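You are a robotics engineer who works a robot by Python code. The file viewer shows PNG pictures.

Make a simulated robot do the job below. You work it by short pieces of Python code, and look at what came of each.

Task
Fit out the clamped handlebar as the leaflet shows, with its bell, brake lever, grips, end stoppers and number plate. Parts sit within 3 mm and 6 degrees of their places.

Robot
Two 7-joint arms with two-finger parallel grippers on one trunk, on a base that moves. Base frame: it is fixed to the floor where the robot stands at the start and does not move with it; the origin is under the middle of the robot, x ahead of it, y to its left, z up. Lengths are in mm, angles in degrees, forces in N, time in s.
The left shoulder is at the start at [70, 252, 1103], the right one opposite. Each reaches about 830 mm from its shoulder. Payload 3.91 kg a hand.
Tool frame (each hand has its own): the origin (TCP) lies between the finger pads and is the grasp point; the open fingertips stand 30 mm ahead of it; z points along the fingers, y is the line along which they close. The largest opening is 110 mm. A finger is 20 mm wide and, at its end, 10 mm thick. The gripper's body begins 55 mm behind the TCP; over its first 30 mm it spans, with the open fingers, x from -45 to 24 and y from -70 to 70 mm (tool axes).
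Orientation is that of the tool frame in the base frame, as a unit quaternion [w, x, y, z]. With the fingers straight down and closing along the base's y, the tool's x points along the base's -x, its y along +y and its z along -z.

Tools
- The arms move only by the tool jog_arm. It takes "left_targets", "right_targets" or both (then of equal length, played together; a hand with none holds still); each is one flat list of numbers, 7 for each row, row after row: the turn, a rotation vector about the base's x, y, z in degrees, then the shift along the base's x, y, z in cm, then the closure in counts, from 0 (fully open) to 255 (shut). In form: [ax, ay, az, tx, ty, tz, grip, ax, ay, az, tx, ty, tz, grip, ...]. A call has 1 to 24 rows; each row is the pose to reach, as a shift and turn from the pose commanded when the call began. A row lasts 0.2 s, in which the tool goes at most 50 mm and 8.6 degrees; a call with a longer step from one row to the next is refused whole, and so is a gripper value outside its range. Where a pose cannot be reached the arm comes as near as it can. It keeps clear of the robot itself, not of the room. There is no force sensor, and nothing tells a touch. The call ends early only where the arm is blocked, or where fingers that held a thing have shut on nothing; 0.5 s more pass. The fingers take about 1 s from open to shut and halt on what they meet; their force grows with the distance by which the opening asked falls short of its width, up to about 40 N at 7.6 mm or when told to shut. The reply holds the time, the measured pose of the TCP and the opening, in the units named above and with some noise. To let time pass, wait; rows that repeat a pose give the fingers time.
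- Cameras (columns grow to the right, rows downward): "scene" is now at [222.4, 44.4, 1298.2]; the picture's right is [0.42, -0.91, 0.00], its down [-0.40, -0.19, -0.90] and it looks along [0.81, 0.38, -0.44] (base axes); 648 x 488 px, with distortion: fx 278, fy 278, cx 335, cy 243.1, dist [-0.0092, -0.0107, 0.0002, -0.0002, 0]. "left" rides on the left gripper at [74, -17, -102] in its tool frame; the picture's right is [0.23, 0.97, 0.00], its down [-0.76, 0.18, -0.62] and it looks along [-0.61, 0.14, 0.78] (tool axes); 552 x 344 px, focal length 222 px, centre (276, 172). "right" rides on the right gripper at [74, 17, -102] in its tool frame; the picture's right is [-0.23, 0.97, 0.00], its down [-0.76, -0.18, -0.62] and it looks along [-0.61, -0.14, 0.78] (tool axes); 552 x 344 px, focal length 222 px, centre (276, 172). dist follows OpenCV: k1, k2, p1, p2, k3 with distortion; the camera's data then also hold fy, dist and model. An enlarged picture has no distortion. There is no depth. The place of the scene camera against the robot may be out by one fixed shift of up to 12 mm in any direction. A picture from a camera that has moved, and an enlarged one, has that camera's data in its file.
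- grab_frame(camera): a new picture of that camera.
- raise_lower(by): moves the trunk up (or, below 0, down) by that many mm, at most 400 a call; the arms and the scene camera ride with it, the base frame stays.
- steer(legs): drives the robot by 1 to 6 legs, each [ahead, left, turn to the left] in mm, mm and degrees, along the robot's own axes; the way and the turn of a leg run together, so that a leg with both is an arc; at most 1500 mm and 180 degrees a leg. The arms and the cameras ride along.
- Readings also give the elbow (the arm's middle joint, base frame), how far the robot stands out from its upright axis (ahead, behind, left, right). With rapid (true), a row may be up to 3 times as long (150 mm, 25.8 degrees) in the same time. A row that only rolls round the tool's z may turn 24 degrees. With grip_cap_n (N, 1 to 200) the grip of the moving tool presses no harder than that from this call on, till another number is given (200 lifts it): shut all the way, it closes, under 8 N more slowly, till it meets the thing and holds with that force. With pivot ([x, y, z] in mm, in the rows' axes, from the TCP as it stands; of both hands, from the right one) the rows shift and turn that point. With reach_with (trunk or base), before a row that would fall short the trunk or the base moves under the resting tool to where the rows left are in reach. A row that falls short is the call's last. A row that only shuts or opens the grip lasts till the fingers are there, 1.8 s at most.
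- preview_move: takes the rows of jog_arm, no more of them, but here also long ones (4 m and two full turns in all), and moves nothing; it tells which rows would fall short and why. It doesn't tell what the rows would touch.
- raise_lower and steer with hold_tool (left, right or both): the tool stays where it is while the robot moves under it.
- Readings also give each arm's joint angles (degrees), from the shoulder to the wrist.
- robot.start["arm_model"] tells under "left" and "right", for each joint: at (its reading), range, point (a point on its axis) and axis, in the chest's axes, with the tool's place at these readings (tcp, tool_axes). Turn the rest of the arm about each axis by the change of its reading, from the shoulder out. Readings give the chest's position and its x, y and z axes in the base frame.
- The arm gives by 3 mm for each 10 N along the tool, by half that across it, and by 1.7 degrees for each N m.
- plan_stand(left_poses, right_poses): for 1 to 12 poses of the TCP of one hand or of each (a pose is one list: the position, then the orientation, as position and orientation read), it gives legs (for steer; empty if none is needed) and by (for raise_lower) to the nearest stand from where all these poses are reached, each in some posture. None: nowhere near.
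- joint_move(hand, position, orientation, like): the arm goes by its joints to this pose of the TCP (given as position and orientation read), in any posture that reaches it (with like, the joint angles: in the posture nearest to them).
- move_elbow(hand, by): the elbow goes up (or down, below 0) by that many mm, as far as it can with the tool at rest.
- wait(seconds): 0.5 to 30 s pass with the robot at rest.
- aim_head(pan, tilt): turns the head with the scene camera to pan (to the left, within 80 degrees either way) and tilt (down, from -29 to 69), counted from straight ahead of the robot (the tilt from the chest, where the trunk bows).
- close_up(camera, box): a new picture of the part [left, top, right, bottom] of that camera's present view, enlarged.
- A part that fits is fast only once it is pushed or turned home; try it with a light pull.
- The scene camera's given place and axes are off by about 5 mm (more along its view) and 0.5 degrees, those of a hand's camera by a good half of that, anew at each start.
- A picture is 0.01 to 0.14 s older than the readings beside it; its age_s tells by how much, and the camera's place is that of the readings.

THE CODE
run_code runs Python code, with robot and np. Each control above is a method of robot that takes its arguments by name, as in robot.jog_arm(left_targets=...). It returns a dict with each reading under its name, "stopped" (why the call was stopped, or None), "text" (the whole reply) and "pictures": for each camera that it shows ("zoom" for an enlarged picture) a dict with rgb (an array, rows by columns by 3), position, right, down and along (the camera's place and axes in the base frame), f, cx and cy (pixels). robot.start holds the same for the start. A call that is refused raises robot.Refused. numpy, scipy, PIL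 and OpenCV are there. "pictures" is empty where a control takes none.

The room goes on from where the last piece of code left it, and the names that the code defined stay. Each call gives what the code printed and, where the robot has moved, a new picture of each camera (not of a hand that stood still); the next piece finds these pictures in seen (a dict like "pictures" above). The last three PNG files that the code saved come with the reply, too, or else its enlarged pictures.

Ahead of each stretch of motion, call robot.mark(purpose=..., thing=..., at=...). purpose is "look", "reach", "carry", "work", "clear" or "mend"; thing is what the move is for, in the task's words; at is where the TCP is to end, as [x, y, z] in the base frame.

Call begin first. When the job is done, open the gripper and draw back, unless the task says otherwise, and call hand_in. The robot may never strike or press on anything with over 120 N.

Request:
begin()

```text
The code runs in /workdir/runs/start0.
t: 0.0
left_position: [342.0, 466.7, 1203.1]
left_orientation: [-0.001, 0.0, 1.0, -0.001]
left_opening: 109.9
left_joint angles: [41.8, 121.8, 13.4, 101.3, 127.6, -106.9, 17.4]
left_elbow: [60.1, 532.0, 1285.0]
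right_position: [432.8, -345.1, 1146.2]
right_orientation: [0.0, 0.001, 1.0, 0.0]
right_opening: 110.3
right_joint angles: [10.8, 129.5, 36.8, 104.3, 129.0, -91.5, 34.1]
right_elbow: [163.5, -498.0, 1307.6]
trunk travel left (down, up): [-368.0, 147.0]
robot x, y, heading: [0.4, -0.4, 0.1]
stands out: [484.0, 302.0, 607.0, 578.0]
chest position: [52.4, -0.5, 1113.8]
chest axes: [[0.8701, 0.0, -0.4928], [0.0, 1.0, 0.0], [0.4928, 0.0, 0.8701]]
head pan, tilt: [24.8, 26.3]
at 0 s; pictures: scene, right, left
```

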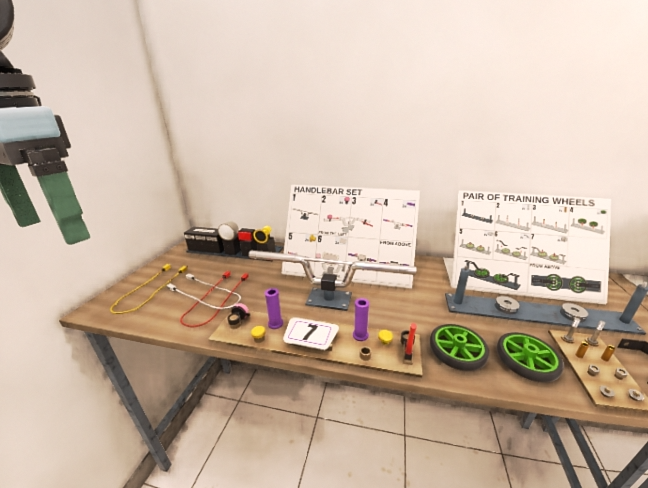

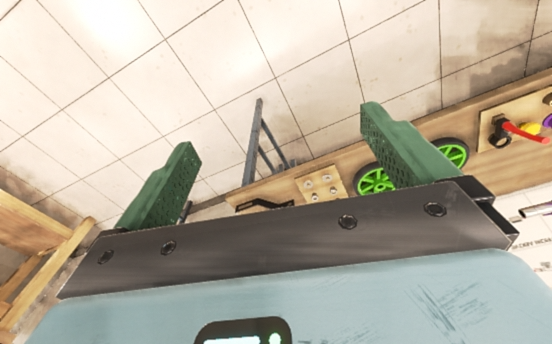

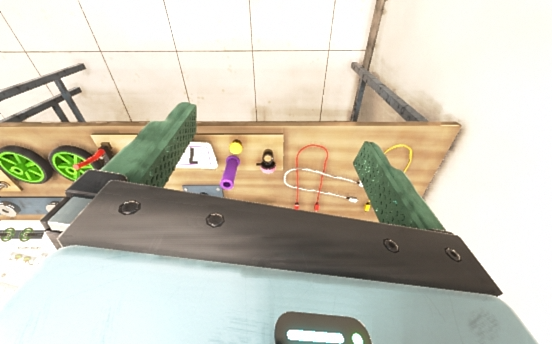

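```python
print(robot.start.keys())
print(robot.start['text'])
from PIL import Image
def cu(cam, box, name):
    r = robot.close_up(camera=cam, box=box)
    p = r['pictures']['zoom']
    Image.fromarray(p['rgb']).save(name)
    return p
p=cu('scene',[275,175,430,290],'a.png'); print({k:v for k,v in p.items() if k!='rgb'}, p['rgb'].shape)
p=cu('scene',[200,240,430,385],'b.png')
print(robot.start['arm_model'])
```

```text
dict_keys(['stopped', 'text', 't', 'left_position', 'left_orientation', 'left_opening', 'left_joint angles', 'left_elbow', 'right_position', 'right_orientation', 'right_opening', 'right_joint angles', 'right_elbow', 'trunk travel left (down, up)', 'robot x, y, heading', 'stands out', 'chest position', 'chest axes', 'head pan, tilt', 'pictures', 'arm_model'])
t: 0.0
left_position: [342.0, 466.7, 1203.1]
left_orientation: [-0.001, 0.0, 1.0, -0.001]
left_opening: 109.9
left_joint angles: [41.8, 121.8, 13.4, 101.3, 127.6, -106.9, 17.4]
left_elbow: [60.1, 532.0, 1285.0]
right_position: [432.8, -345.1, 1146.2]
right_orientation: [0.0, 0.001, 1.0, 0.0]
right_opening: 110.3
right_joint angles: [10.8, 129.5, 36.8, 104.3, 129.0, -91.5, 34.1]
right_elbow: [163.5, -498.0, 1307.6]
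trunk travel left (down, up): [-368.0, 147.0]
robot x, y, heading: [0.4, -0.4, 0.1]
stands out: [484.0, 302.0, 607.0, 578.0]
chest position: [52.4, -0.5, 1113.8]
chest axes: [[0.8701, 0.0, -0.4928], [0.0, 1.0, 0.0], [0.4928, 0.0, 0.8701]]
head pan, tilt: [24.8, 26.3]
{'position': array([ 222.4,   44.4, 1298.2]), 'right': array([ 0.4199, -0.9076,  0.    ]), 'down': array([-0.4025, -0.1862, -0.8963]), 'along': array([ 0.8134,  0.3764, -0.4435]), 'f': 1160.2, 'cx': 250.6, 'cy': 288.1, 'age_s': 0.03} (488, 648, 3)
{'left': {'at': [41.82, 121.77, 13.36, 101.27, 127.62, -106.85, 17.42], 'range': [[-66.0, 170.0], [-23.0, 147.0], [-147.0, 147.0], [2.0, 144.0], [-164.0, 164.0], [-115.0, 115.0], [-172.0, 172.0]], 'point': [[20.0, 182.0, 0.0], [20.0, 252.0, 0.0], [-15.1, 336.9, 39.2], [-79.0, 531.3, 154.4], [-21.9, 527.5, 239.8], [114.2, 467.9, 386.7], [141.3, 467.8, 338.8]], 'axis': [[0.0, -1.0, 0.0], [0.7452, 0.0, 0.6669], [0.3511, -0.8502, -0.3923], [0.7238, 0.5122, -0.4623], [-0.6511, 0.2854, -0.7033], [-0.261, -0.9543, -0.1456], [-0.4933, 0.0022, 0.8699]], 'slides': [False, False, False, False, False, False, False], 'tcp': [207.9, 467.5, 221.4], 'tool_axes': [[-0.8699, -0.0006, -0.4933], [0.0006, 1.0, -0.0022], [0.4933, -0.0022, -0.8699]]}, 'right': {'at': [10.82, 129.52, 36.84, 104.27, 128.96, -91.53, 34.13], 'range': [[-66.0, 170.0], [-23.0, 147.0], [-147.0, 147.0], [2.0, 144.0], [-164.0, 164.0], [-115.0, 115.0], [-172.0, 172.0]], 'point': [[20.0, -182.0, 0.0], [20.0, -252.0, 0.0], [8.1, -329.0, 62.4], [1.2, -497.3, 226.2], [72.4, -461.8, 291.2], [220.2, -344.9, 381.5], [247.3, -344.9, 333.6]], 'axis': [[0.0, -1.0, 0.0], [-0.9822, 0.0, -0.1877], [-0.1194, -0.7714, 0.6251], [-0.7048, 0.5093, 0.4938], [0.7071, 0.5599, 0.4318], [0.4872, -0.8284, 0.2763], [0.4934, 0.0001, -0.8698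]], 'slides': [False, False, False, False, False, False, False], 'tcp': [313.9, -344.9, 216.2], 'tool_axes': [[-0.8698, 0.0012, -0.4934], [0.001, 1.0, 0.0007], [0.4934, 0.0001, -0.8698]]}}
at 0 s; pictures: a.png, b.png
```

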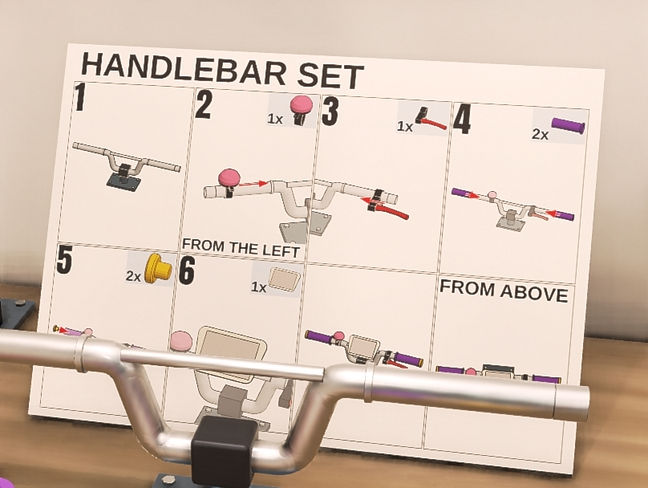

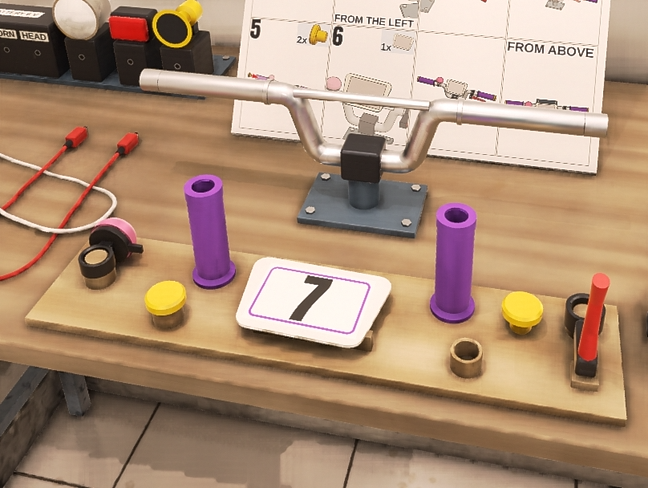

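```python
p=cu('scene',[313,190,383,242],'a.png')
p=cu('scene',[365,195,425,240],'b.png')
p=cu('scene',[345,232,420,282],'c.png')
```

```text
at 0 s; pictures: a.png, b.png, c.png
```

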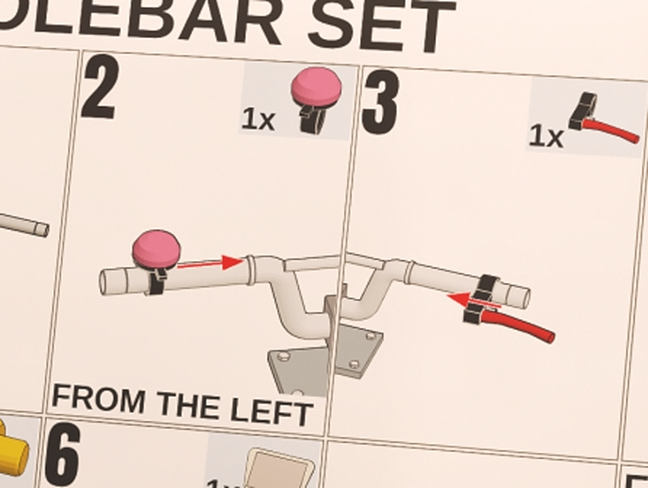

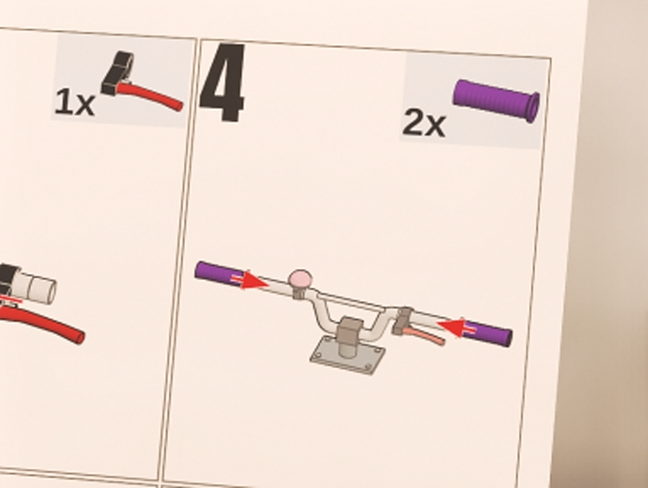

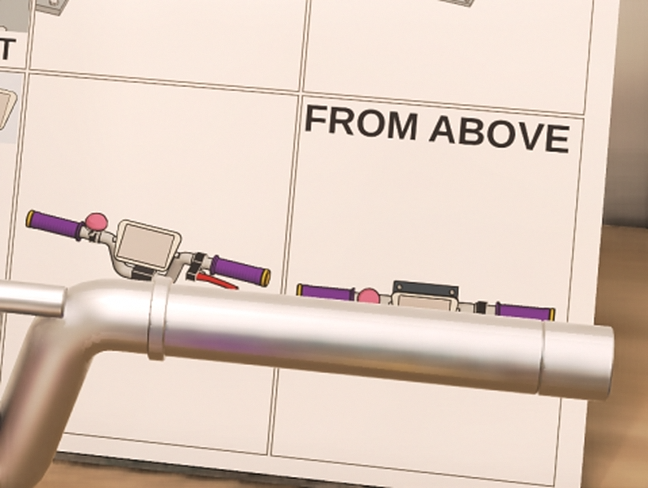

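```python
p=cu('scene',[280,228,355,280],'a.png')
p=cu('scene',[212,280,302,348],'b.png')
p=cu('scene',[340,295,435,370],'c.png')
```

```text
at 0 s; pictures: a.png, b.png, c.png
```

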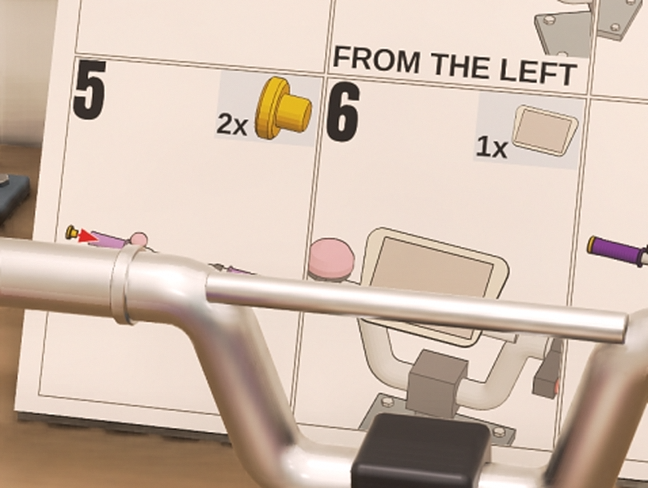

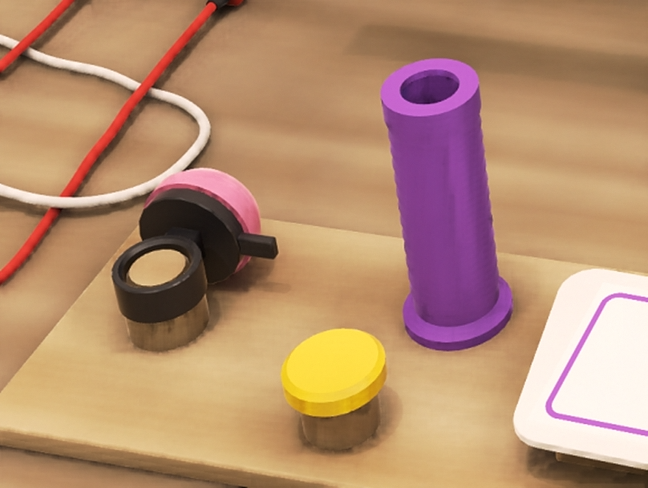

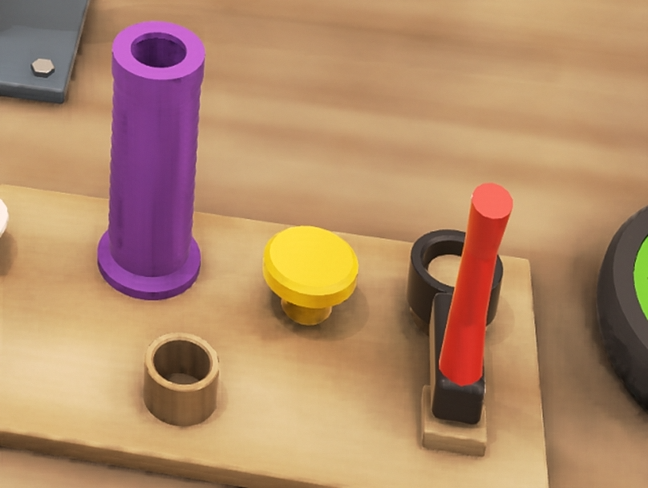

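```python
import cv2, pickle
from scipy.spatial.transform import Rotation as Rot
np.set_printoptions(precision=2, suppress=True, linewidth=160)
def ray(p,u,v):
    fx=p['f']; fy=p.get('fy',fx)
    if 'dist' in p and p['dist'] is not None:
        K=np.array([[fx,0,p['cx']],[0,fy,p['cy']],[0,0,1.]])
        x,y=cv2.undistortPoints(np.array([[[u,v]]],float),K,np.array(p['dist'],float))[0,0]
    else:
        x=(u-p['cx'])/fx; y=(v-p['cy'])/fy
    d=np.array(p['right'])*x+np.array(p['down'])*y+np.array(p['along'])
    return np.array(p['position'],float), d/np.linalg.norm(d)
def proj(p,X):
    X=np.atleast_2d(np.array(X,float))-np.array(p['position'])
    c=np.stack([X@np.array(p['right']),X@np.array(p['down']),X@np.array(p['along'])],1)
    fx=p['f']; fy=p.get('fy',fx)
    if 'dist' in p and p['dist'] is not None:
        K=np.array([[fx,0,p['cx']],[0,fy,p['cy']],[0,0,1.]])
        o=cv2.projectPoints(c,np.zeros(3),np.zeros(3),K,np.array(p['dist'],float))[0][:,0]
    else:
        o=np.stack([c[:,0]/c[:,2]*fx+p['cx'],c[:,1]/c[:,2]*fy+p['cy']],1)
    return o if len(o)>1 else o[0]
def tri(*obs):
    A=np.zeros((3,3));b=np.zeros(3);rs=[]
    for p,u,v in obs:
        o,d=ray(p,u,v);M=np.eye(3)-np.outer(d,d);A+=M;b+=M@o;rs.append((o,d))
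    X=np.linalg.solve(A,b)
    return X,[round(float(np.linalg.norm(np.cross(X-o,d))),1) for o,d in rs]
def onz(p,u,v,z):
    o,d=ray(p,u,v);return o+d*(z-o[2])/d[2]
def onplane(p,u,v,P0,n):
    o,d=ray(p,u,v);return o+d*((np.array(P0)-o)@n)/(d@n)
S0=robot.start['pictures']
print({k:v for k,v in S0['scene'].items() if k!='rgb'})
print({k:v for k,v in S0['left'].items() if k!='rgb'})
pl=cu('left',[180,120,300,200],'a.png'); print(pl['rgb'].shape)
ps=cu('scene',[200,275,345,380],'b.png')
pr=cu('right',[452,80,552,230],'c.png');print(pr['rgb'].shape)
```

```text
{'position': array([ 222.4,   44.4, 1298.2]), 'right': array([ 0.42, -0.91,  0.  ]), 'down': array([-0.4 , -0.19, -0.9 ]), 'along': array([ 0.81,  0.38, -0.44]), 'f': 278.0, 'cx': 335.0, 'cy': 243.1, 'fy': 278.0, 'dist': array([-0.01, -0.01,  0.  , -0.  ,  0.  ]), 'model': 'radial', 'age_s': 0.03}
{'position': array([ 270.8,  449.9, 1306.4]), 'right': array([-0.23,  0.97, -0.  ]), 'down': array([0.76, 0.18, 0.62]), 'along': array([ 0.61,  0.14, -0.78]), 'f': 221.5, 'cx': 276.0, 'cy': 172.0, 'age_s': 0.036}
(344, 552, 3)
(344, 552, 3)
at 0 s; pictures: a.png, b.png, c.png
```

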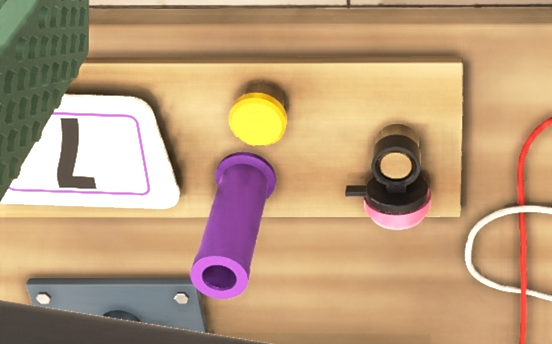

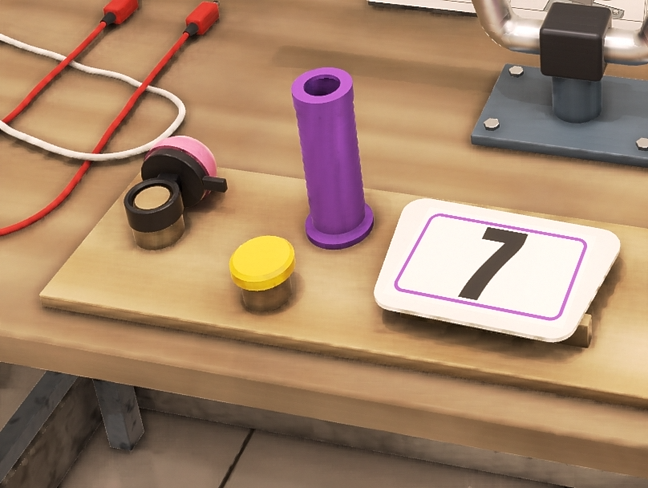

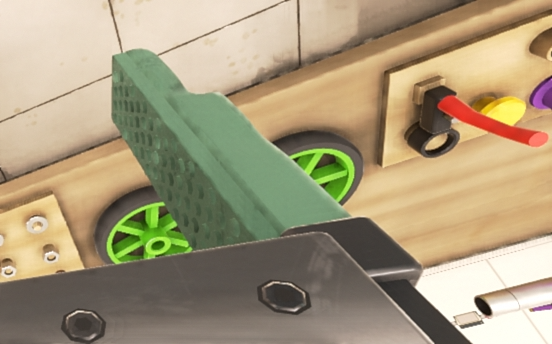

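```python
print('tray FL',tri((pl,462,62),(ps,40,295)))
print('grip L top',tri((pl,220,274),(ps,322,84)))
print('stopper L top',tri((pl,257,123),(ps,262,257)))
print('bell peg top',tri((pl,396,165),(ps,152,197)))
print('bolt',tri((pl,181,297),(ps,491,123)))
ps2=cu('scene',[340,245,440,385],'a.png')
print(ps2['rgb'].shape)
ps3=cu('scene',[240,235,350,315],'b.png')
```

```text
tray FL (array([545.16, 531.58, 791.72]), [0.9, 0.9])
grip L top (array([655.67, 413.34, 895.06]), [0.5, 0.5])
stopper L top (array([596.47, 417.24, 821.62]), [0.1, 0.1])
bell peg top (array([608.66, 505.01, 820.22]), [0.1, 0.1])
bolt (array([774.35, 379.28, 797.2 ]), [0.9, 0.9])
(488, 648, 3)
at 0 s; pictures: a.png, b.png
```

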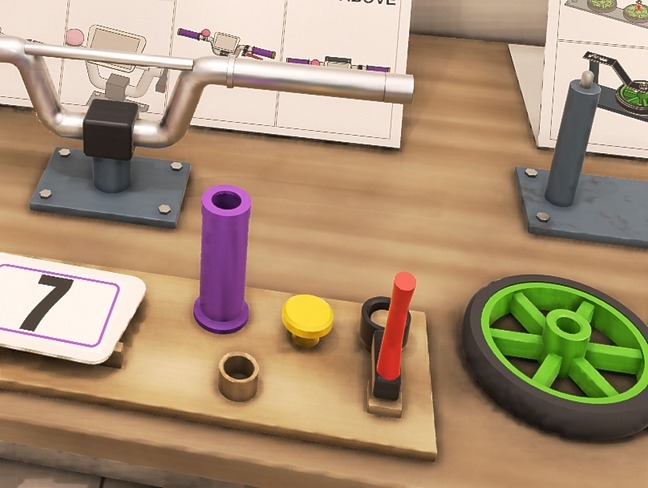

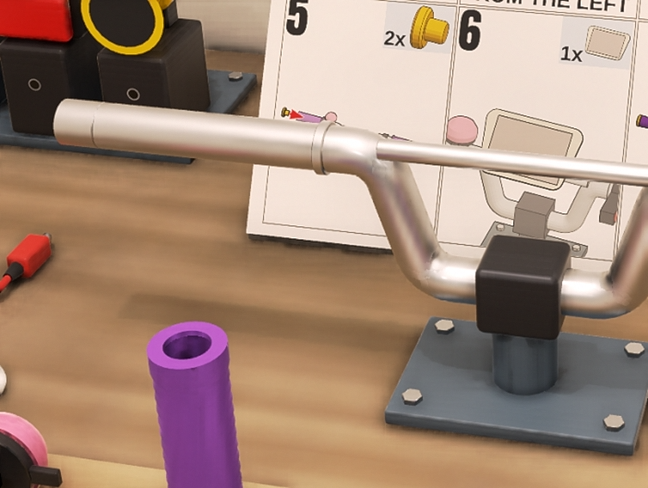

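```python
print('tray FR',tri((pr,386,72),(ps2,437,455)))
print('tray BR',tri((pr,382,166),(ps2,424,312)))
print('lever tip',tri((pr,540,139),(ps2,405,280)))
print('bar R end',tri((pr,482,305),(ps2,412,89)))
print('lever ring',tri((pr,439,144),(ps2,384,311)))
zt=792
for n,(p,u,v) in dict(FL=(ps,40,295),FR=(ps2,437,455),BR=(ps2,424,312),BL=(pl,460,216),baseFL=(ps3,386,416),baseFR=(ps3,634,446),baseBL=(ps3,431,317),baseFR2=(ps2,178,220),baseBR=(ps2,191,161),gripR=(ps2,221,312),stopR=(ps2,308,340),cupR=(ps2,239,387)).items():
    print(n,onz(p,u,v,zt))
for n,(u,v) in dict(tFL=(60,321),tF=(300,363),tF2=(640,417),tB=(430,256),tB2=(640,278),lfL=(282,274),lfR=(412,289)).items():
    print(n,onz(S0['scene'],u,v,785))
print('legs',onz(S0['scene'],165,468,0),onz(S0['scene'],226,372,0),onz(S0['scene'],526,425,0),onz(S0['right'],260,100,0))
print('wall', onz(S0['scene'],135,487,0),onz(S0['scene'],215,372,0),onz(S0['scene'],400,395,0))
```

```text
tray FR (array([640.82,  44.2 , 811.09]), [1.4, 1.4])
tray BR (array([748.75,  70.41, 814.66]), [0.8, 0.8])
lever tip (array([652.08,  78.29, 922.22]), [0.2, 0.2])
bar R end (array([841.4 , 109.7 , 929.42]), [0.5, 0.5])
lever ring (array([712.34,  92.63, 838.74]), [0.9, 0.9])
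FL [546.02 531.59 792.  ]
FR [659.07  44.47 792.  ]
BR [774.62  71.78 792.  ]
BL [659.76 559.76 792.  ]
baseFL [759.41 385.39 792.  ]
baseFR [789.32 268.26 792.  ]
baseBL [840.06 405.1  792.  ]
baseFR2 [793.65 268.48 792.  ]
baseBR [871.59 288.29 792.  ]
gripR [714.07 202.66 792.  ]
stopR [714.67 139.52 792.  ]
cupR [656.99 169.35 792.  ]
tFL [422.56 954.24 785.  ]
tF [584.67 297.9  785.  ]
tF2 [ 735.75 -350.19  785.  ]
tB [1215.11  104.86  785.  ]
tB2 [1357.08 -574.79  785.  ]
lfL [873.   544.02 785.  ]
lfR [971.27 125.89 785.  ]
legs [461.68 909.79   0.  ] [ 916.93 1020.18    0.  ] [1269.38 -433.13    0.  ] [ 795.97 -521.88    0.  ]
wall [363.67 956.28  -0.  ] [ 891.27 1074.56    0.  ] [1181.63  129.03    0.  ]
at 0 s; pictures: none, as the robot has not moved
```

```python
from scipy.optimize import least_squares
AM=robot.start['arm_model']
def rv(a,deg): 
    a=np.array(a,float);a/=np.linalg.norm(a);t=np.radians(deg)
    K=np.array([[0,-a[2],a[1]],[a[2],0,-a[0]],[-a[1],a[0],0]])
    return np.eye(3)+np.sin(t)*K+(1-np.cos(t))*K@K
def fk_chest(h,q):
    m=AM[h];R=np.eye(3);t=np.zeros(3);pts=[]
    for i in range(7):
        p=np.array(m['point'][i]);pts.append(R@p+t)
        Ri=rv(m['axis'][i],q[i]-m['at'][i])
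        t=t+R@(p-Ri@p);R=R@Ri
    return R@np.array(m['tcp'])+t, R@np.array(m['tool_axes']).T, np.array(pts)
def chest_of(r): return np.array(r['chest position'],float), np.array(r['chest axes'],float).T
def fk(h,q,ch):
    p,R,pts=fk_chest(h,q);c,C=ch
    return C@p+c, C@R, pts@C.T+c
def q2R(q): return Rot.from_quat([q[1],q[2],q[3],q[0]]).as_matrix()
def R2q(R):
    x,y,z,w=Rot.from_matrix(R).as_quat();return [float(w),float(x),float(y),float(z)]
ch0=chest_of(robot.start)
for h in ['left','right']:
    p,R,pts=fk(h,robot.start[h+'_joint angles'],ch0);print(p,R,pts,sep='\n')
p=cu('scene',[0,0,200,260],'a.png')
```

```text
[ 342.24  466.89 1204.09]
[[-1.  0. -0.]
 [ 0.  1. -0.]
 [ 0. -0. -1.]]
[[  69.8   181.5  1103.94]
 [  69.8   251.5  1103.94]
 [  58.59  336.37 1155.4 ]
 [  59.77  530.69 1287.24]
 [ 151.54  526.8  1333.4 ]
 [ 342.32  467.03 1394.09]
 [ 342.25  467.   1339.06]]
[ 431.96 -345.36 1146.79]
[[-1.  0. -0.]
 [ 0.  1.  0.]
 [ 0.  0. -1.]]
[[  69.8  -182.5  1103.94]
 [  69.8  -252.5  1103.94]
 [  90.21 -329.52 1164.07]
 [ 164.97 -497.89 1309.89]
 [ 258.98 -462.4  1331.26]
 [ 432.1  -345.52 1336.79]
 [ 432.02 -345.48 1281.76]]
at 0 s; pictures: a.png
```

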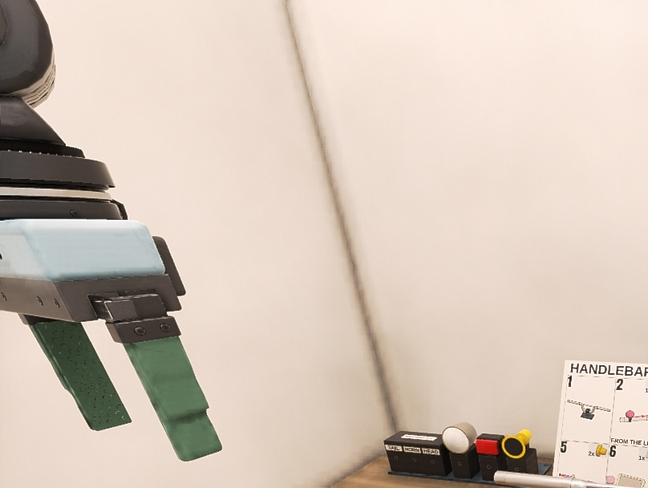

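```python
TH=13.06
RT=rv([0,0,1],TH); OT=np.array([815.,336.,0.])
def T2B(p): return RT@np.array(p,float)+OT
def B2T(p): return RT.T@(np.array(p,float)-OT)
def frame(z,x):
    z=np.array(z,float);z/=np.linalg.norm(z);x=np.array(x,float);x-=z*(x@z);x/=np.linalg.norm(x)
    return np.stack([x,np.cross(z,x),z],1)
LO=np.array(AM['left']['range'])[:,0];HI=np.array(AM['left']['range'])[:,1]
def ik(h,p,R,ch,q0,w=0.02,marg=2):
    def f(q):
        pp,RR,_=fk(h,q,ch)
        return np.r_[pp-p,Rot.from_matrix(RR@R.T).as_rotvec()*300,w*(q-q0)]
    s=least_squares(f,np.clip(q0,LO+marg+.01,HI-marg-.01),bounds=(LO+marg,HI-marg),max_nfev=60)
    return s.x,np.linalg.norm(s.fun[:6])
def chest_at(u,v,dz=0,th=TH):
    Rb=rv([0,0,1],th);b=T2B([u,v,0])
    return b+Rb@np.array([52.,0,1113.8+dz]), Rb@ch0[1]
s=lambda a:np.sin(np.radians(a));c=lambda a:np.cos(np.radians(a))
def keyposes(a=35):
    K=[]
    K.append(('bell pick','left',[-163+20*s(a),211,818+20*c(a)],frame([-s(a),0,-c(a)],[-1,0,0])))
    K.append(('bell on','left',[0,250,920+20*s(a)],frame([0,-c(a),-s(a)],[0,0,-1])))
    K.append(('bell home','left',[0,105,920+20*s(a)],frame([0,-c(a),-s(a)],[0,0,-1])))
    K.append(('gripL pick','left',[-138,111,870],frame([0,0,-1],[-1,0,0])))
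    K.append(('gripL on','left',[0,310,920],frame([0,-1,0],[-1,0,0])))
    K.append(('gripL home','left',[0,190,920],frame([0,-1,0],[-1,0,0])))
    K.append(('stopL pick','left',[-195,128,840],frame([0,0,-1],[-1,0,0])))
    K.append(('lever pick','right',[-185,-218,820],frame([s(65),0,-c(65)],[0,0,1])))
    K.append(('lever on','right',[-50,-250,920],frame([s(65),c(65),0],[0,-1,0])))
    K.append(('lever home','right',[-50,-100,920],frame([s(65),c(65),0],[0,-1,0])))
    K.append(('gripR on','right',[0,-310,920],frame([0,1,0],[-1,0,0])))
    K.append(('plate pick','right',[-165,0,835],frame([0,0,-1],[0,-1,0])))
    K.append(('plate on','right',[-25,0,945],frame([1,0,-1],[0,-1,0])))
    return K
import time
t0=time.time()
for ub in [-620,-560,-500]:
  for dz in [0,140]:
    ch=chest_at(ub,0,dz);print('stand',ub,dz)
    for n,h,p,R in keyposes():
        q0=np.array([40,70,0,80,90,-40,0.])
        q,e=ik(h,T2B(p),RT@R,ch,q0)
        el=B2T(fk(h,q,ch)[2][3])
        print('  %-12s'%n,np.round(q),round(e,1),np.round(el))
print(time.time()-t0)
```

```text
stand -620 0
  bell pick    [  98.   34.  -75.   82.   99. -113.   52.] 0.0 [-276.  413. 1002.]
  bell on      [ 85.  32. -26.  64.  97. -96. -71.] 0.0 [-298.  417.  960.]
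  bell home    [ 85.  22. -34.  72.  92. -85. -59.] 0.0 [-277.  360.  946.]
  gripL pick   [  88.   24.  -57.  105.   65. -113.   67.] 0.0 [-276.  365.  952.]
  gripL on     [  84.   26.   -8.   33.  111. -108.   -1.] 0.0 [-289.  396.  955.]
  gripL home   [ 75.  22. -16.  56. 117. -90.   8.] 0.0 [-308.  368.  905.]
  stopL pick   [  80.   30.  -57.  118.   62. -113.   72.] 0.0 [-309.  394.  923.]
  lever pick   [ 14.  21. -19. 139. 162.  59.  33.] 0.0 [-610. -360.  793.]
  lever on     [ 38.  44. -19. 117.  16. -16. -60.] 0.0 [-488. -478.  866.]
  lever home   [ 46.  24. -34. 118.  -8. -31. -54.] 0.0 [-439. -372.  813.]
  gripR on     [  84.   26.   -8.   33.  111. -108.   -1.] 0.0 [-289. -396.  955.]
  plate pick   [  89.   10.  -68.   98.   61. -108.  -13.] 0.0 [-258. -284.  946.]
  plate on     [ 97.  10. -68.  98.  25. -96. -20.] 0.0 [-238. -284.  989.]
stand -620 140
  bell pick    [  77.   23.  -58.   66.   70. -113.   37.] 0.0 [-308.  360. 1041.]
  bell on      [ 77.  27. -26.  49.  92. -90. -89.] 0.0 [-308.  390. 1061.]
  bell home    [ 76.  18. -34.  59.  88. -78. -76.] 0.0 [-299.  336. 1041.]
  gripL pick   [  68.   19.  -52.   96.   42. -105.   53.] 0.0 [-337.  340. 1003.]
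  gripL on     [  84.   24.  -25.   11.  118. -105.  -25.] 36.5 [-283.  375. 1086.]
  gripL home   [ 84.  13. -14.  11. 106. -99. -25.] 7.4 [-269.  318. 1077.]
  stopL pick   [  58.   24.  -50.  106.   37. -105.   55.] 0.0 [-386.  365.  976.]
  lever pick   [  7.  12. -15. 115. 150.  31.  39.] 0.0 [-648. -316.  931.]
  lever on     [ 33.  36. -24.  97.  19.   5. -75.] 0.0 [-507. -438.  969.]
  lever home   [ 33.  12. -25.  98.   1.  -6. -78.] 0.0 [-502. -310.  918.]
  gripR on     [  84.   24.  -28.   11.  121. -105.  -25.] 36.4 [-283. -375. 1086.]
  plate pick   [ 76.   9. -72.  86.  46. -94. -22.] 0.0 [-302. -277. 1022.]
  plate on     [ 80.   9. -69.  90.   9. -84. -22.] 0.0 [-286. -279. 1042.]
stand -560 0
  bell pick    [  91.   40.  -70.   98.   99. -113.   61.] 0.0 [-246.  443.  981.]
  bell on      [ 74.  40. -24.  83. 102. -92. -63.] 0.0 [-286.  457.  937.]
  bell home    [ 78.  29. -34.  90.  94. -81. -49.] 0.0 [-250.  398.  923.]
  gripL pick   [  87.   28.  -61.  118.   69. -113.   78.] 0.0 [-226.  386.  950.]
  gripL on     [ 67.  36. -12.  62. 127. -98.   8.] 0.0 [-303.  442.  903.]
  gripL home   [ 63.  30. -18.  77. 124. -81.  13.] 0.0 [-304.  410.  876.]
  stopL pick   [  78.   33.  -61.  129.   65. -113.   83.] 0.0 [-259.  410.  922.]
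  lever pick   [ -2.   7. -12. 142. 161.  46.  19.] 19.2 [-640. -289.  807.]
  lever on     [ 24.  45. -11. 128.  12. -17. -60.] 0.0 [-485. -482.  861.]
  lever home   [ 37.  25. -33. 128. -13. -35. -54.] 0.0 [-426. -380.  802.]
  gripR on     [ 67.  36. -12.  62. 127. -98.   8.] 0.0 [-303. -442.  903.]
  plate pick   [  86.   12.  -70.  109.   62. -110.   -3.] 0.0 [-207. -291.  931.]
  plate on     [  96.   12.  -71.  110.   25. -105.  -14.] 0.0 [-182. -292.  982.]
stand -560 140
  bell pick    [  69.   30.  -57.   84.   73. -113.   46.] 0.0 [-286.  398. 1024.]
  bell on      [ 65.  36. -26.  72.  97. -86. -80.] 0.0 [-307.  435. 1033.]
  bell home    [ 67.  26. -36.  79.  90. -74. -67.] 0.0 [-284.  380. 1015.]
  gripL pick   [  61.   22.  -52.  109.   40. -109.   59.] 0.0 [-310.  355.  983.]
  gripL on     [  73.   25.   -6.   25.  106. -110.  -20.] 0.1 [-259.  388. 1045.]
  gripL home   [ 62.  20. -15.  52. 115. -91.  -9.] 0.0 [-299.  361.  992.]
  stopL pick   [  50.   26.  -50.  117.   34. -108.   59.] 0.0 [-365.  376.  960.]
  lever pick   [ -4.  11. -14. 121. 144.  26.  42.] 0.0 [-647. -308.  954.]
  lever on     [ 20.  36. -17. 107.  17.   4. -77.] 0.0 [-507. -440.  968.]
  lever home   [ 23.  12. -24. 108.  -1.  -6. -80.] 0.0 [-501. -312.  915.]
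  gripR on     [  73.   25.   -6.   25.  107. -110.  -20.] 0.1 [-259. -388. 1045.]
  plate pick   [ 72.  12. -74.  98.  44. -98. -15.] 0.0 [-262. -292. 1003.]
  plate on     [ 76.  12. -72. 103.   5. -92. -18.] 0.0 [-242. -292. 1024.]
stand -500 0
  bell pick    [  83.   44.  -64.  112.   99. -113.   70.] 0.0 [-216.  464.  960.]
  bell on      [ 64.  48. -20.  99. 106. -87. -58.] 0.0 [-275.  491.  929.]
  bell home    [ 72.  35. -34. 106.  94. -78. -42.] 0.0 [-224.  430.  911.]
  gripL pick   [  86.   30.  -64.  130.   71. -113.   89.] 0.0 [-173.  397.  949.]
  gripL on     [ 53.  44. -10.  80. 135. -90.   9.] 0.0 [-307.  478.  892.]
  gripL home   [ 53.  37. -18.  93. 128. -74.  15.] 0.0 [-297.  446.  867.]
  stopL pick   [  78.   34.  -67.  140.   65. -113.   94.] 0.0 [-204.  417.  921.]
  lever pick   [-19.  -2.  -9. 142. 162.  26.  10.] 42.5 [-658. -234.  860.]
  lever on     [  9.  43.  -2. 138.  12. -17. -62.] 0.0 [-487. -478.  865.]
  lever home   [ 27.  26. -33. 138. -18. -36. -55.] 0.0 [-421. -382.  796.]
  gripR on     [ 53.  44. -10.  80. 135. -90.   9.] 0.0 [-307. -479.  892.]
  plate pick   [  84.   11.  -73.  120.   62. -113.    7.] 0.0 [-156. -289.  918.]
  plate on     [  97.   12.  -74.  120.   27. -113.   -6.] 0.0 [-122. -290.  982.]
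stand -500 140
  bell pick    [  61.   35.  -54.   98.   73. -113.   53.] 0.0 [-266.  424. 1010.]
  bell on      [ 54.  43. -24.  89. 100. -81. -75.] 0.0 [-302.  470. 1026.]
  bell home    [ 59.  32. -37.  95.  89. -70. -60.] 0.0 [-265.  415. 1004.]
  gripL pick   [  53.   24.  -52.  120.   36. -113.   63.] 0.0 [-286.  364.  964.]
  gripL on     [  53.   33.  -10.   56.  123. -100.  -10.] 0.0 [-290.  429.  998.]
  gripL home   [ 49.  28. -17.  72. 122. -84.  -5.] 0.0 [-304.  398.  971.]
  stopL pick   [  41.   27.  -51.  127.   28. -111.   61.] 0.0 [-349.  382.  947.]
  lever pick   [-16.   7. -11. 124. 137.  18.  44.] 0.0 [-645. -287.  990.]
  lever on     [  8.  36. -12. 115.  16.   6. -79.] 0.0 [-505. -441.  978.]
  lever home   [ 12.  12. -23. 116.  -2.  -5. -84.] 0.0 [-502. -312.  923.]
  gripR on     [  53.   33.  -10.   56.  123. -100.  -10.] 0.0 [-290. -429.  998.]
  plate pick   [  67.   13.  -76.  108.   40. -102.   -8.] 0.0 [-224. -300.  985.]
  plate on     [  71.   12.  -73.  113.    0. -100.  -16.] 0.0 [-204. -296. 1002.]
6.122427463531494
at 0 s; pictures: none, as the robot has not moved
```

```python
# keep start views for later triangulation
V0={}
for n,b in dict(bell=[215,290,275,335],lever=[375,310,455,370],plate=[275,305,350,361],barL=[240,235,320,295],barR=[345,240,425,300],p23=[313,190,383,242]).items():
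    V0[n]=robot.close_up(camera='scene',box=b)['pictures']['zoom']
def show(r):
    global last
    last=r
    print(r['text'])
robot.mark(purpose='reach',thing='bell',at=[609,505,835])
r=robot.raise_lower(by=100);show(r)
tgt=T2B([-550,-10,0])[:2]-np.array(r['robot x, y, heading'][:2]);t=np.radians(TH)
Vm=np.array([[np.sin(t)/t,-(1-np.cos(t))/t],[(1-np.cos(t))/t,np.sin(t)/t]])
al=np.linalg.solve(Vm,tgt);print(tgt,al)
r=robot.steer(legs=[[float(al[0]),float(al[1]),TH]]);show(r)
```

```text
t: 1.8
left_position: [344.8, 467.0, 1300.6]
left_orientation: [-0.002, -0.001, 1.0, 0.001]
left_opening: 109.9
left_joint angles: [20.6, 122.2, 18.4, 97.7, 126.0, -104.4, 16.8]
left_elbow: [57.6, 529.8, 1397.5]
right_position: [433.7, -343.6, 1244.4]
right_orientation: [-0.003, 0.001, 1.0, 0.001]
right_opening: 110.3
right_joint angles: [-4.7, 134.9, 33.4, 98.6, 131.0, -87.2, 29.5]
right_elbow: [153.7, -476.4, 1429.3]
trunk travel left (down, up): [-468.0, 47.0]
robot x, y, heading: [0.5, -0.4, 0.1]
stands out: [485.0, 280.0, 604.0, 557.0]
chest position: [20.5, -0.4, 1218.9]
chest axes: [[0.9533, 0.0, -0.3021], [0.0, 1.0, -0.0001], [0.3021, 0.0001, 0.9533]]
head pan, tilt: [24.8, 26.3]
[280.99 202.37] [302.83 169.47]
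t: 4.4
left_position: [509.6, 734.1, 1303.1]
left_orientation: [-0.001, -0.113, 0.994, 0.0]
left_opening: 109.9
left_joint angles: [20.8, 122.2, 18.5, 97.7, 126.0, -104.4, 16.9]
left_elbow: [217.3, 726.2, 1400.5]
right_position: [778.2, -36.6, 1246.1]
right_orientation: [-0.001, -0.112, 0.994, 0.0]
right_opening: 110.3
right_joint angles: [-4.5, 134.8, 33.4, 98.7, 130.9, -87.2, 29.5]
right_elbow: [536.2, -228.3, 1431.8]
trunk travel left (down, up): [-468.0, 46.0]
robot x, y, heading: [279.8, 201.4, 13.0]
stands out: [484.0, 280.0, 605.0, 557.0]
chest position: [297.8, 206.8, 1218.7]
chest axes: [[0.9292, 0.2128, -0.3021], [-0.2234, 0.9747, -0.0005], [0.2944, 0.068, 0.9533]]
head pan, tilt: [24.8, 26.3]
at 4 s; pictures: scene, right, left, 019_zoom.png, 020_zoom.png, 021_zoom.png
```

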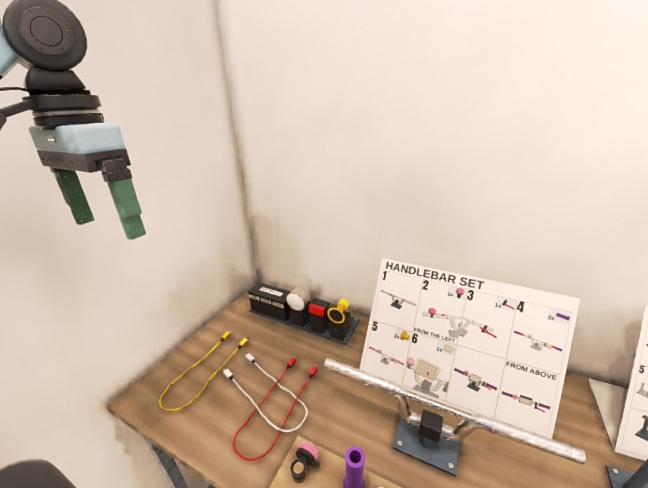

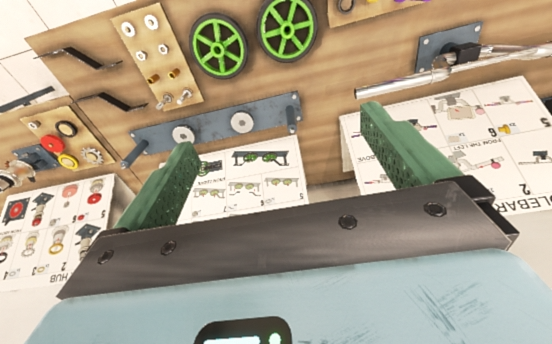

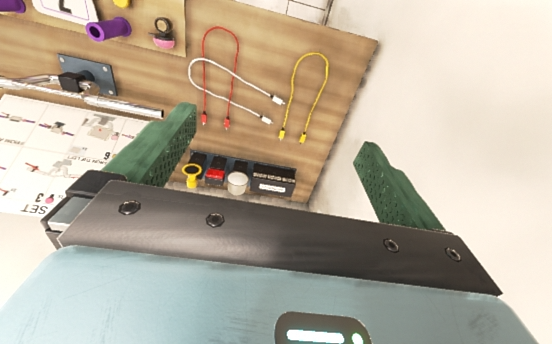

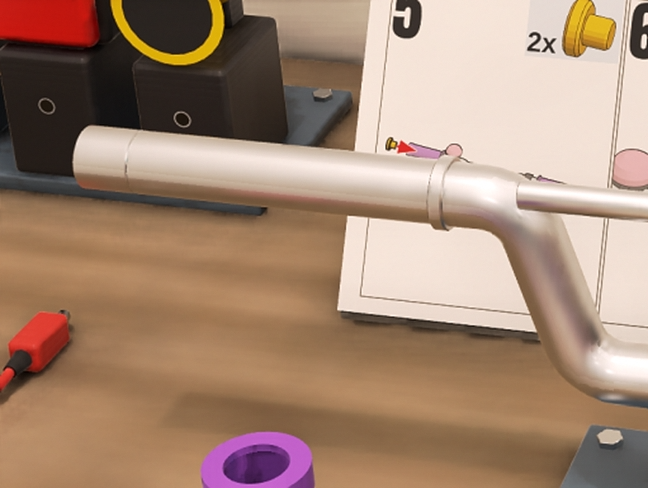

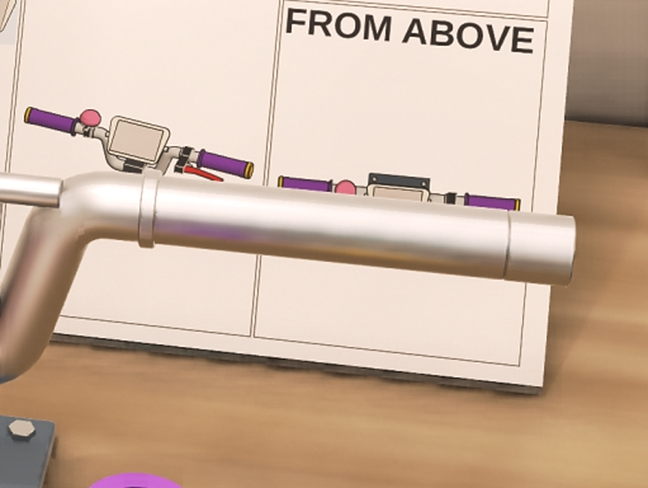

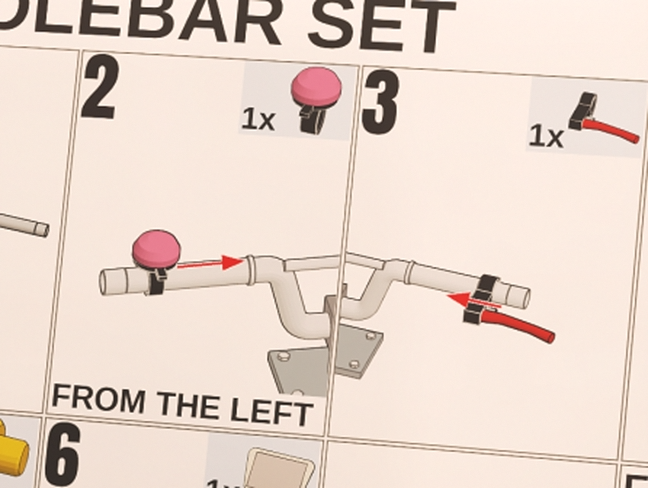

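```python
S1=dict(seen);R1=last
def z(cam,box): return robot.close_up(camera=cam,box=[float(b) for b in box])['pictures']['zoom']
def sv(p,name,k=1):
    im=Image.fromarray(p['rgb'] if isinstance(p,dict) else p)
    if k!=1: im=im.resize((int(im.width*k),int(im.height*k)),Image.LANCZOS)
    im.save(name)
V1={}
for n,b in dict(p6=[392,335,472,395],p7=[440,352,512,406],p8=[490,375,562,429],p2=[410,290,482,344],p3=[450,300,522,354],p5=[355,325,427,379],lf=[350,250,600,440],grip=[0,0,330,248],fing=[40,155,160,245],bell=[275,435,345,488],barL=[315,345,425,428],barR=[480,395,600,485],barC=[385,385,485,460]).items():
    V1[n]=z('scene',b)
V1['Lbell']=z('left',[118,0,210,57]);V1['Lbar']=z('left',[85,75,177,132]);V1['Rbar']=z('right',[345,55,437,112])
sv(V1['p6'],'a.png',1.5);sv(V1['p7'],'b.png',1.5);sv(V1['p8'],'c.png',1.5)
```

```text
at 4 s; pictures: a.png, b.png, c.png
```

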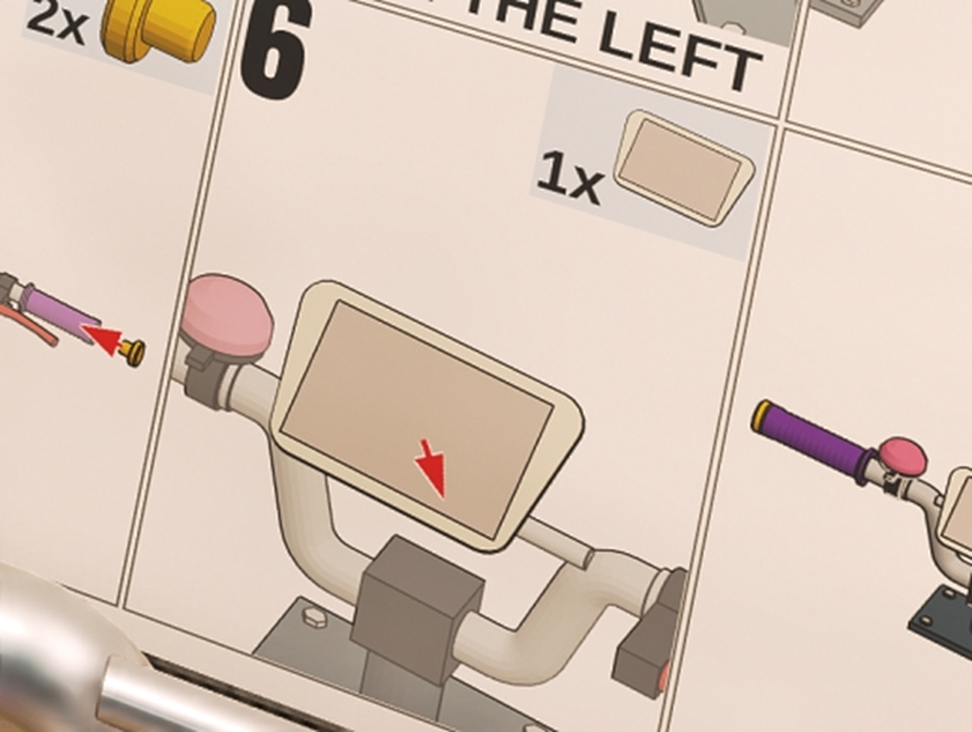

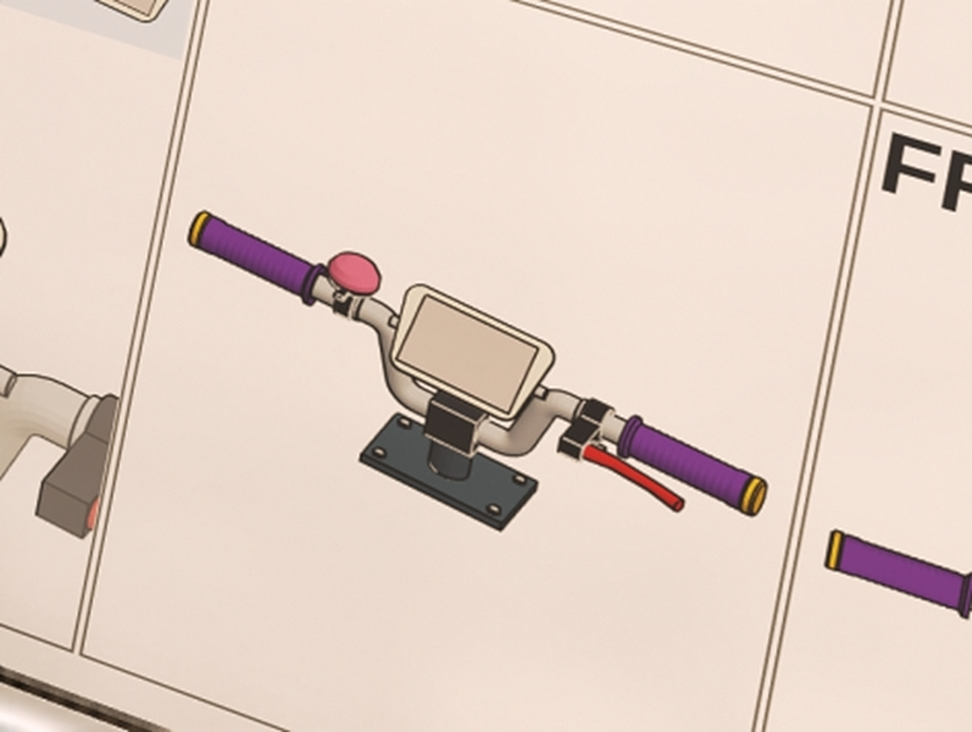

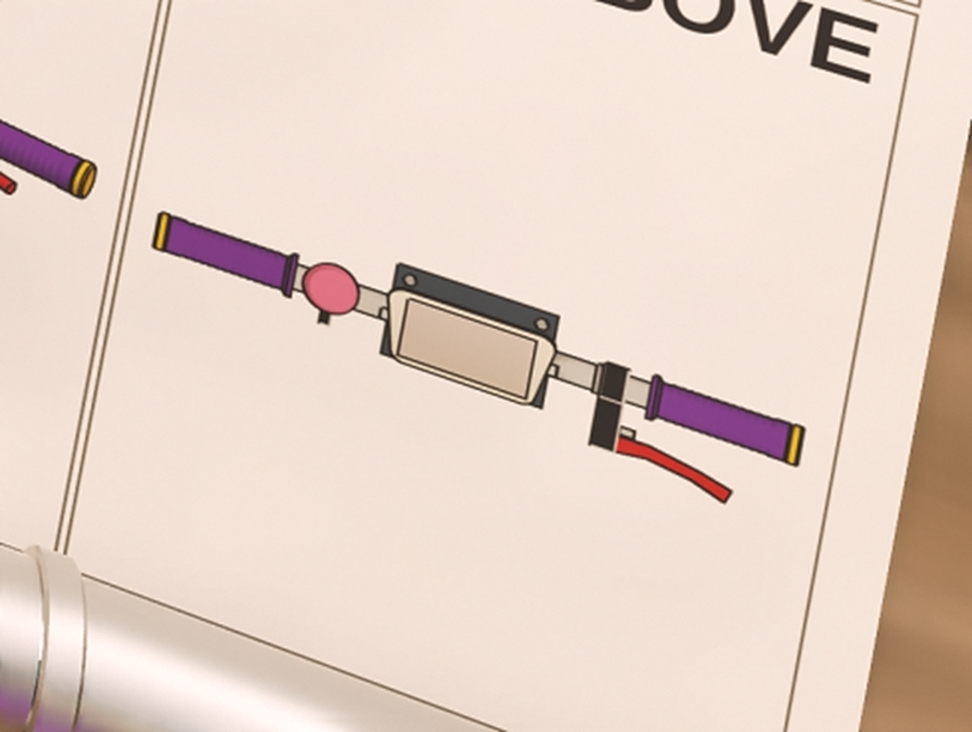

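```python
sv(V1['grip'],'a.png',1.5);sv(V1['fing'],'b.png',1.5);sv(V1['lf'],'c.png',2)
```

```text
at 4 s; pictures: a.png, b.png, c.png
```

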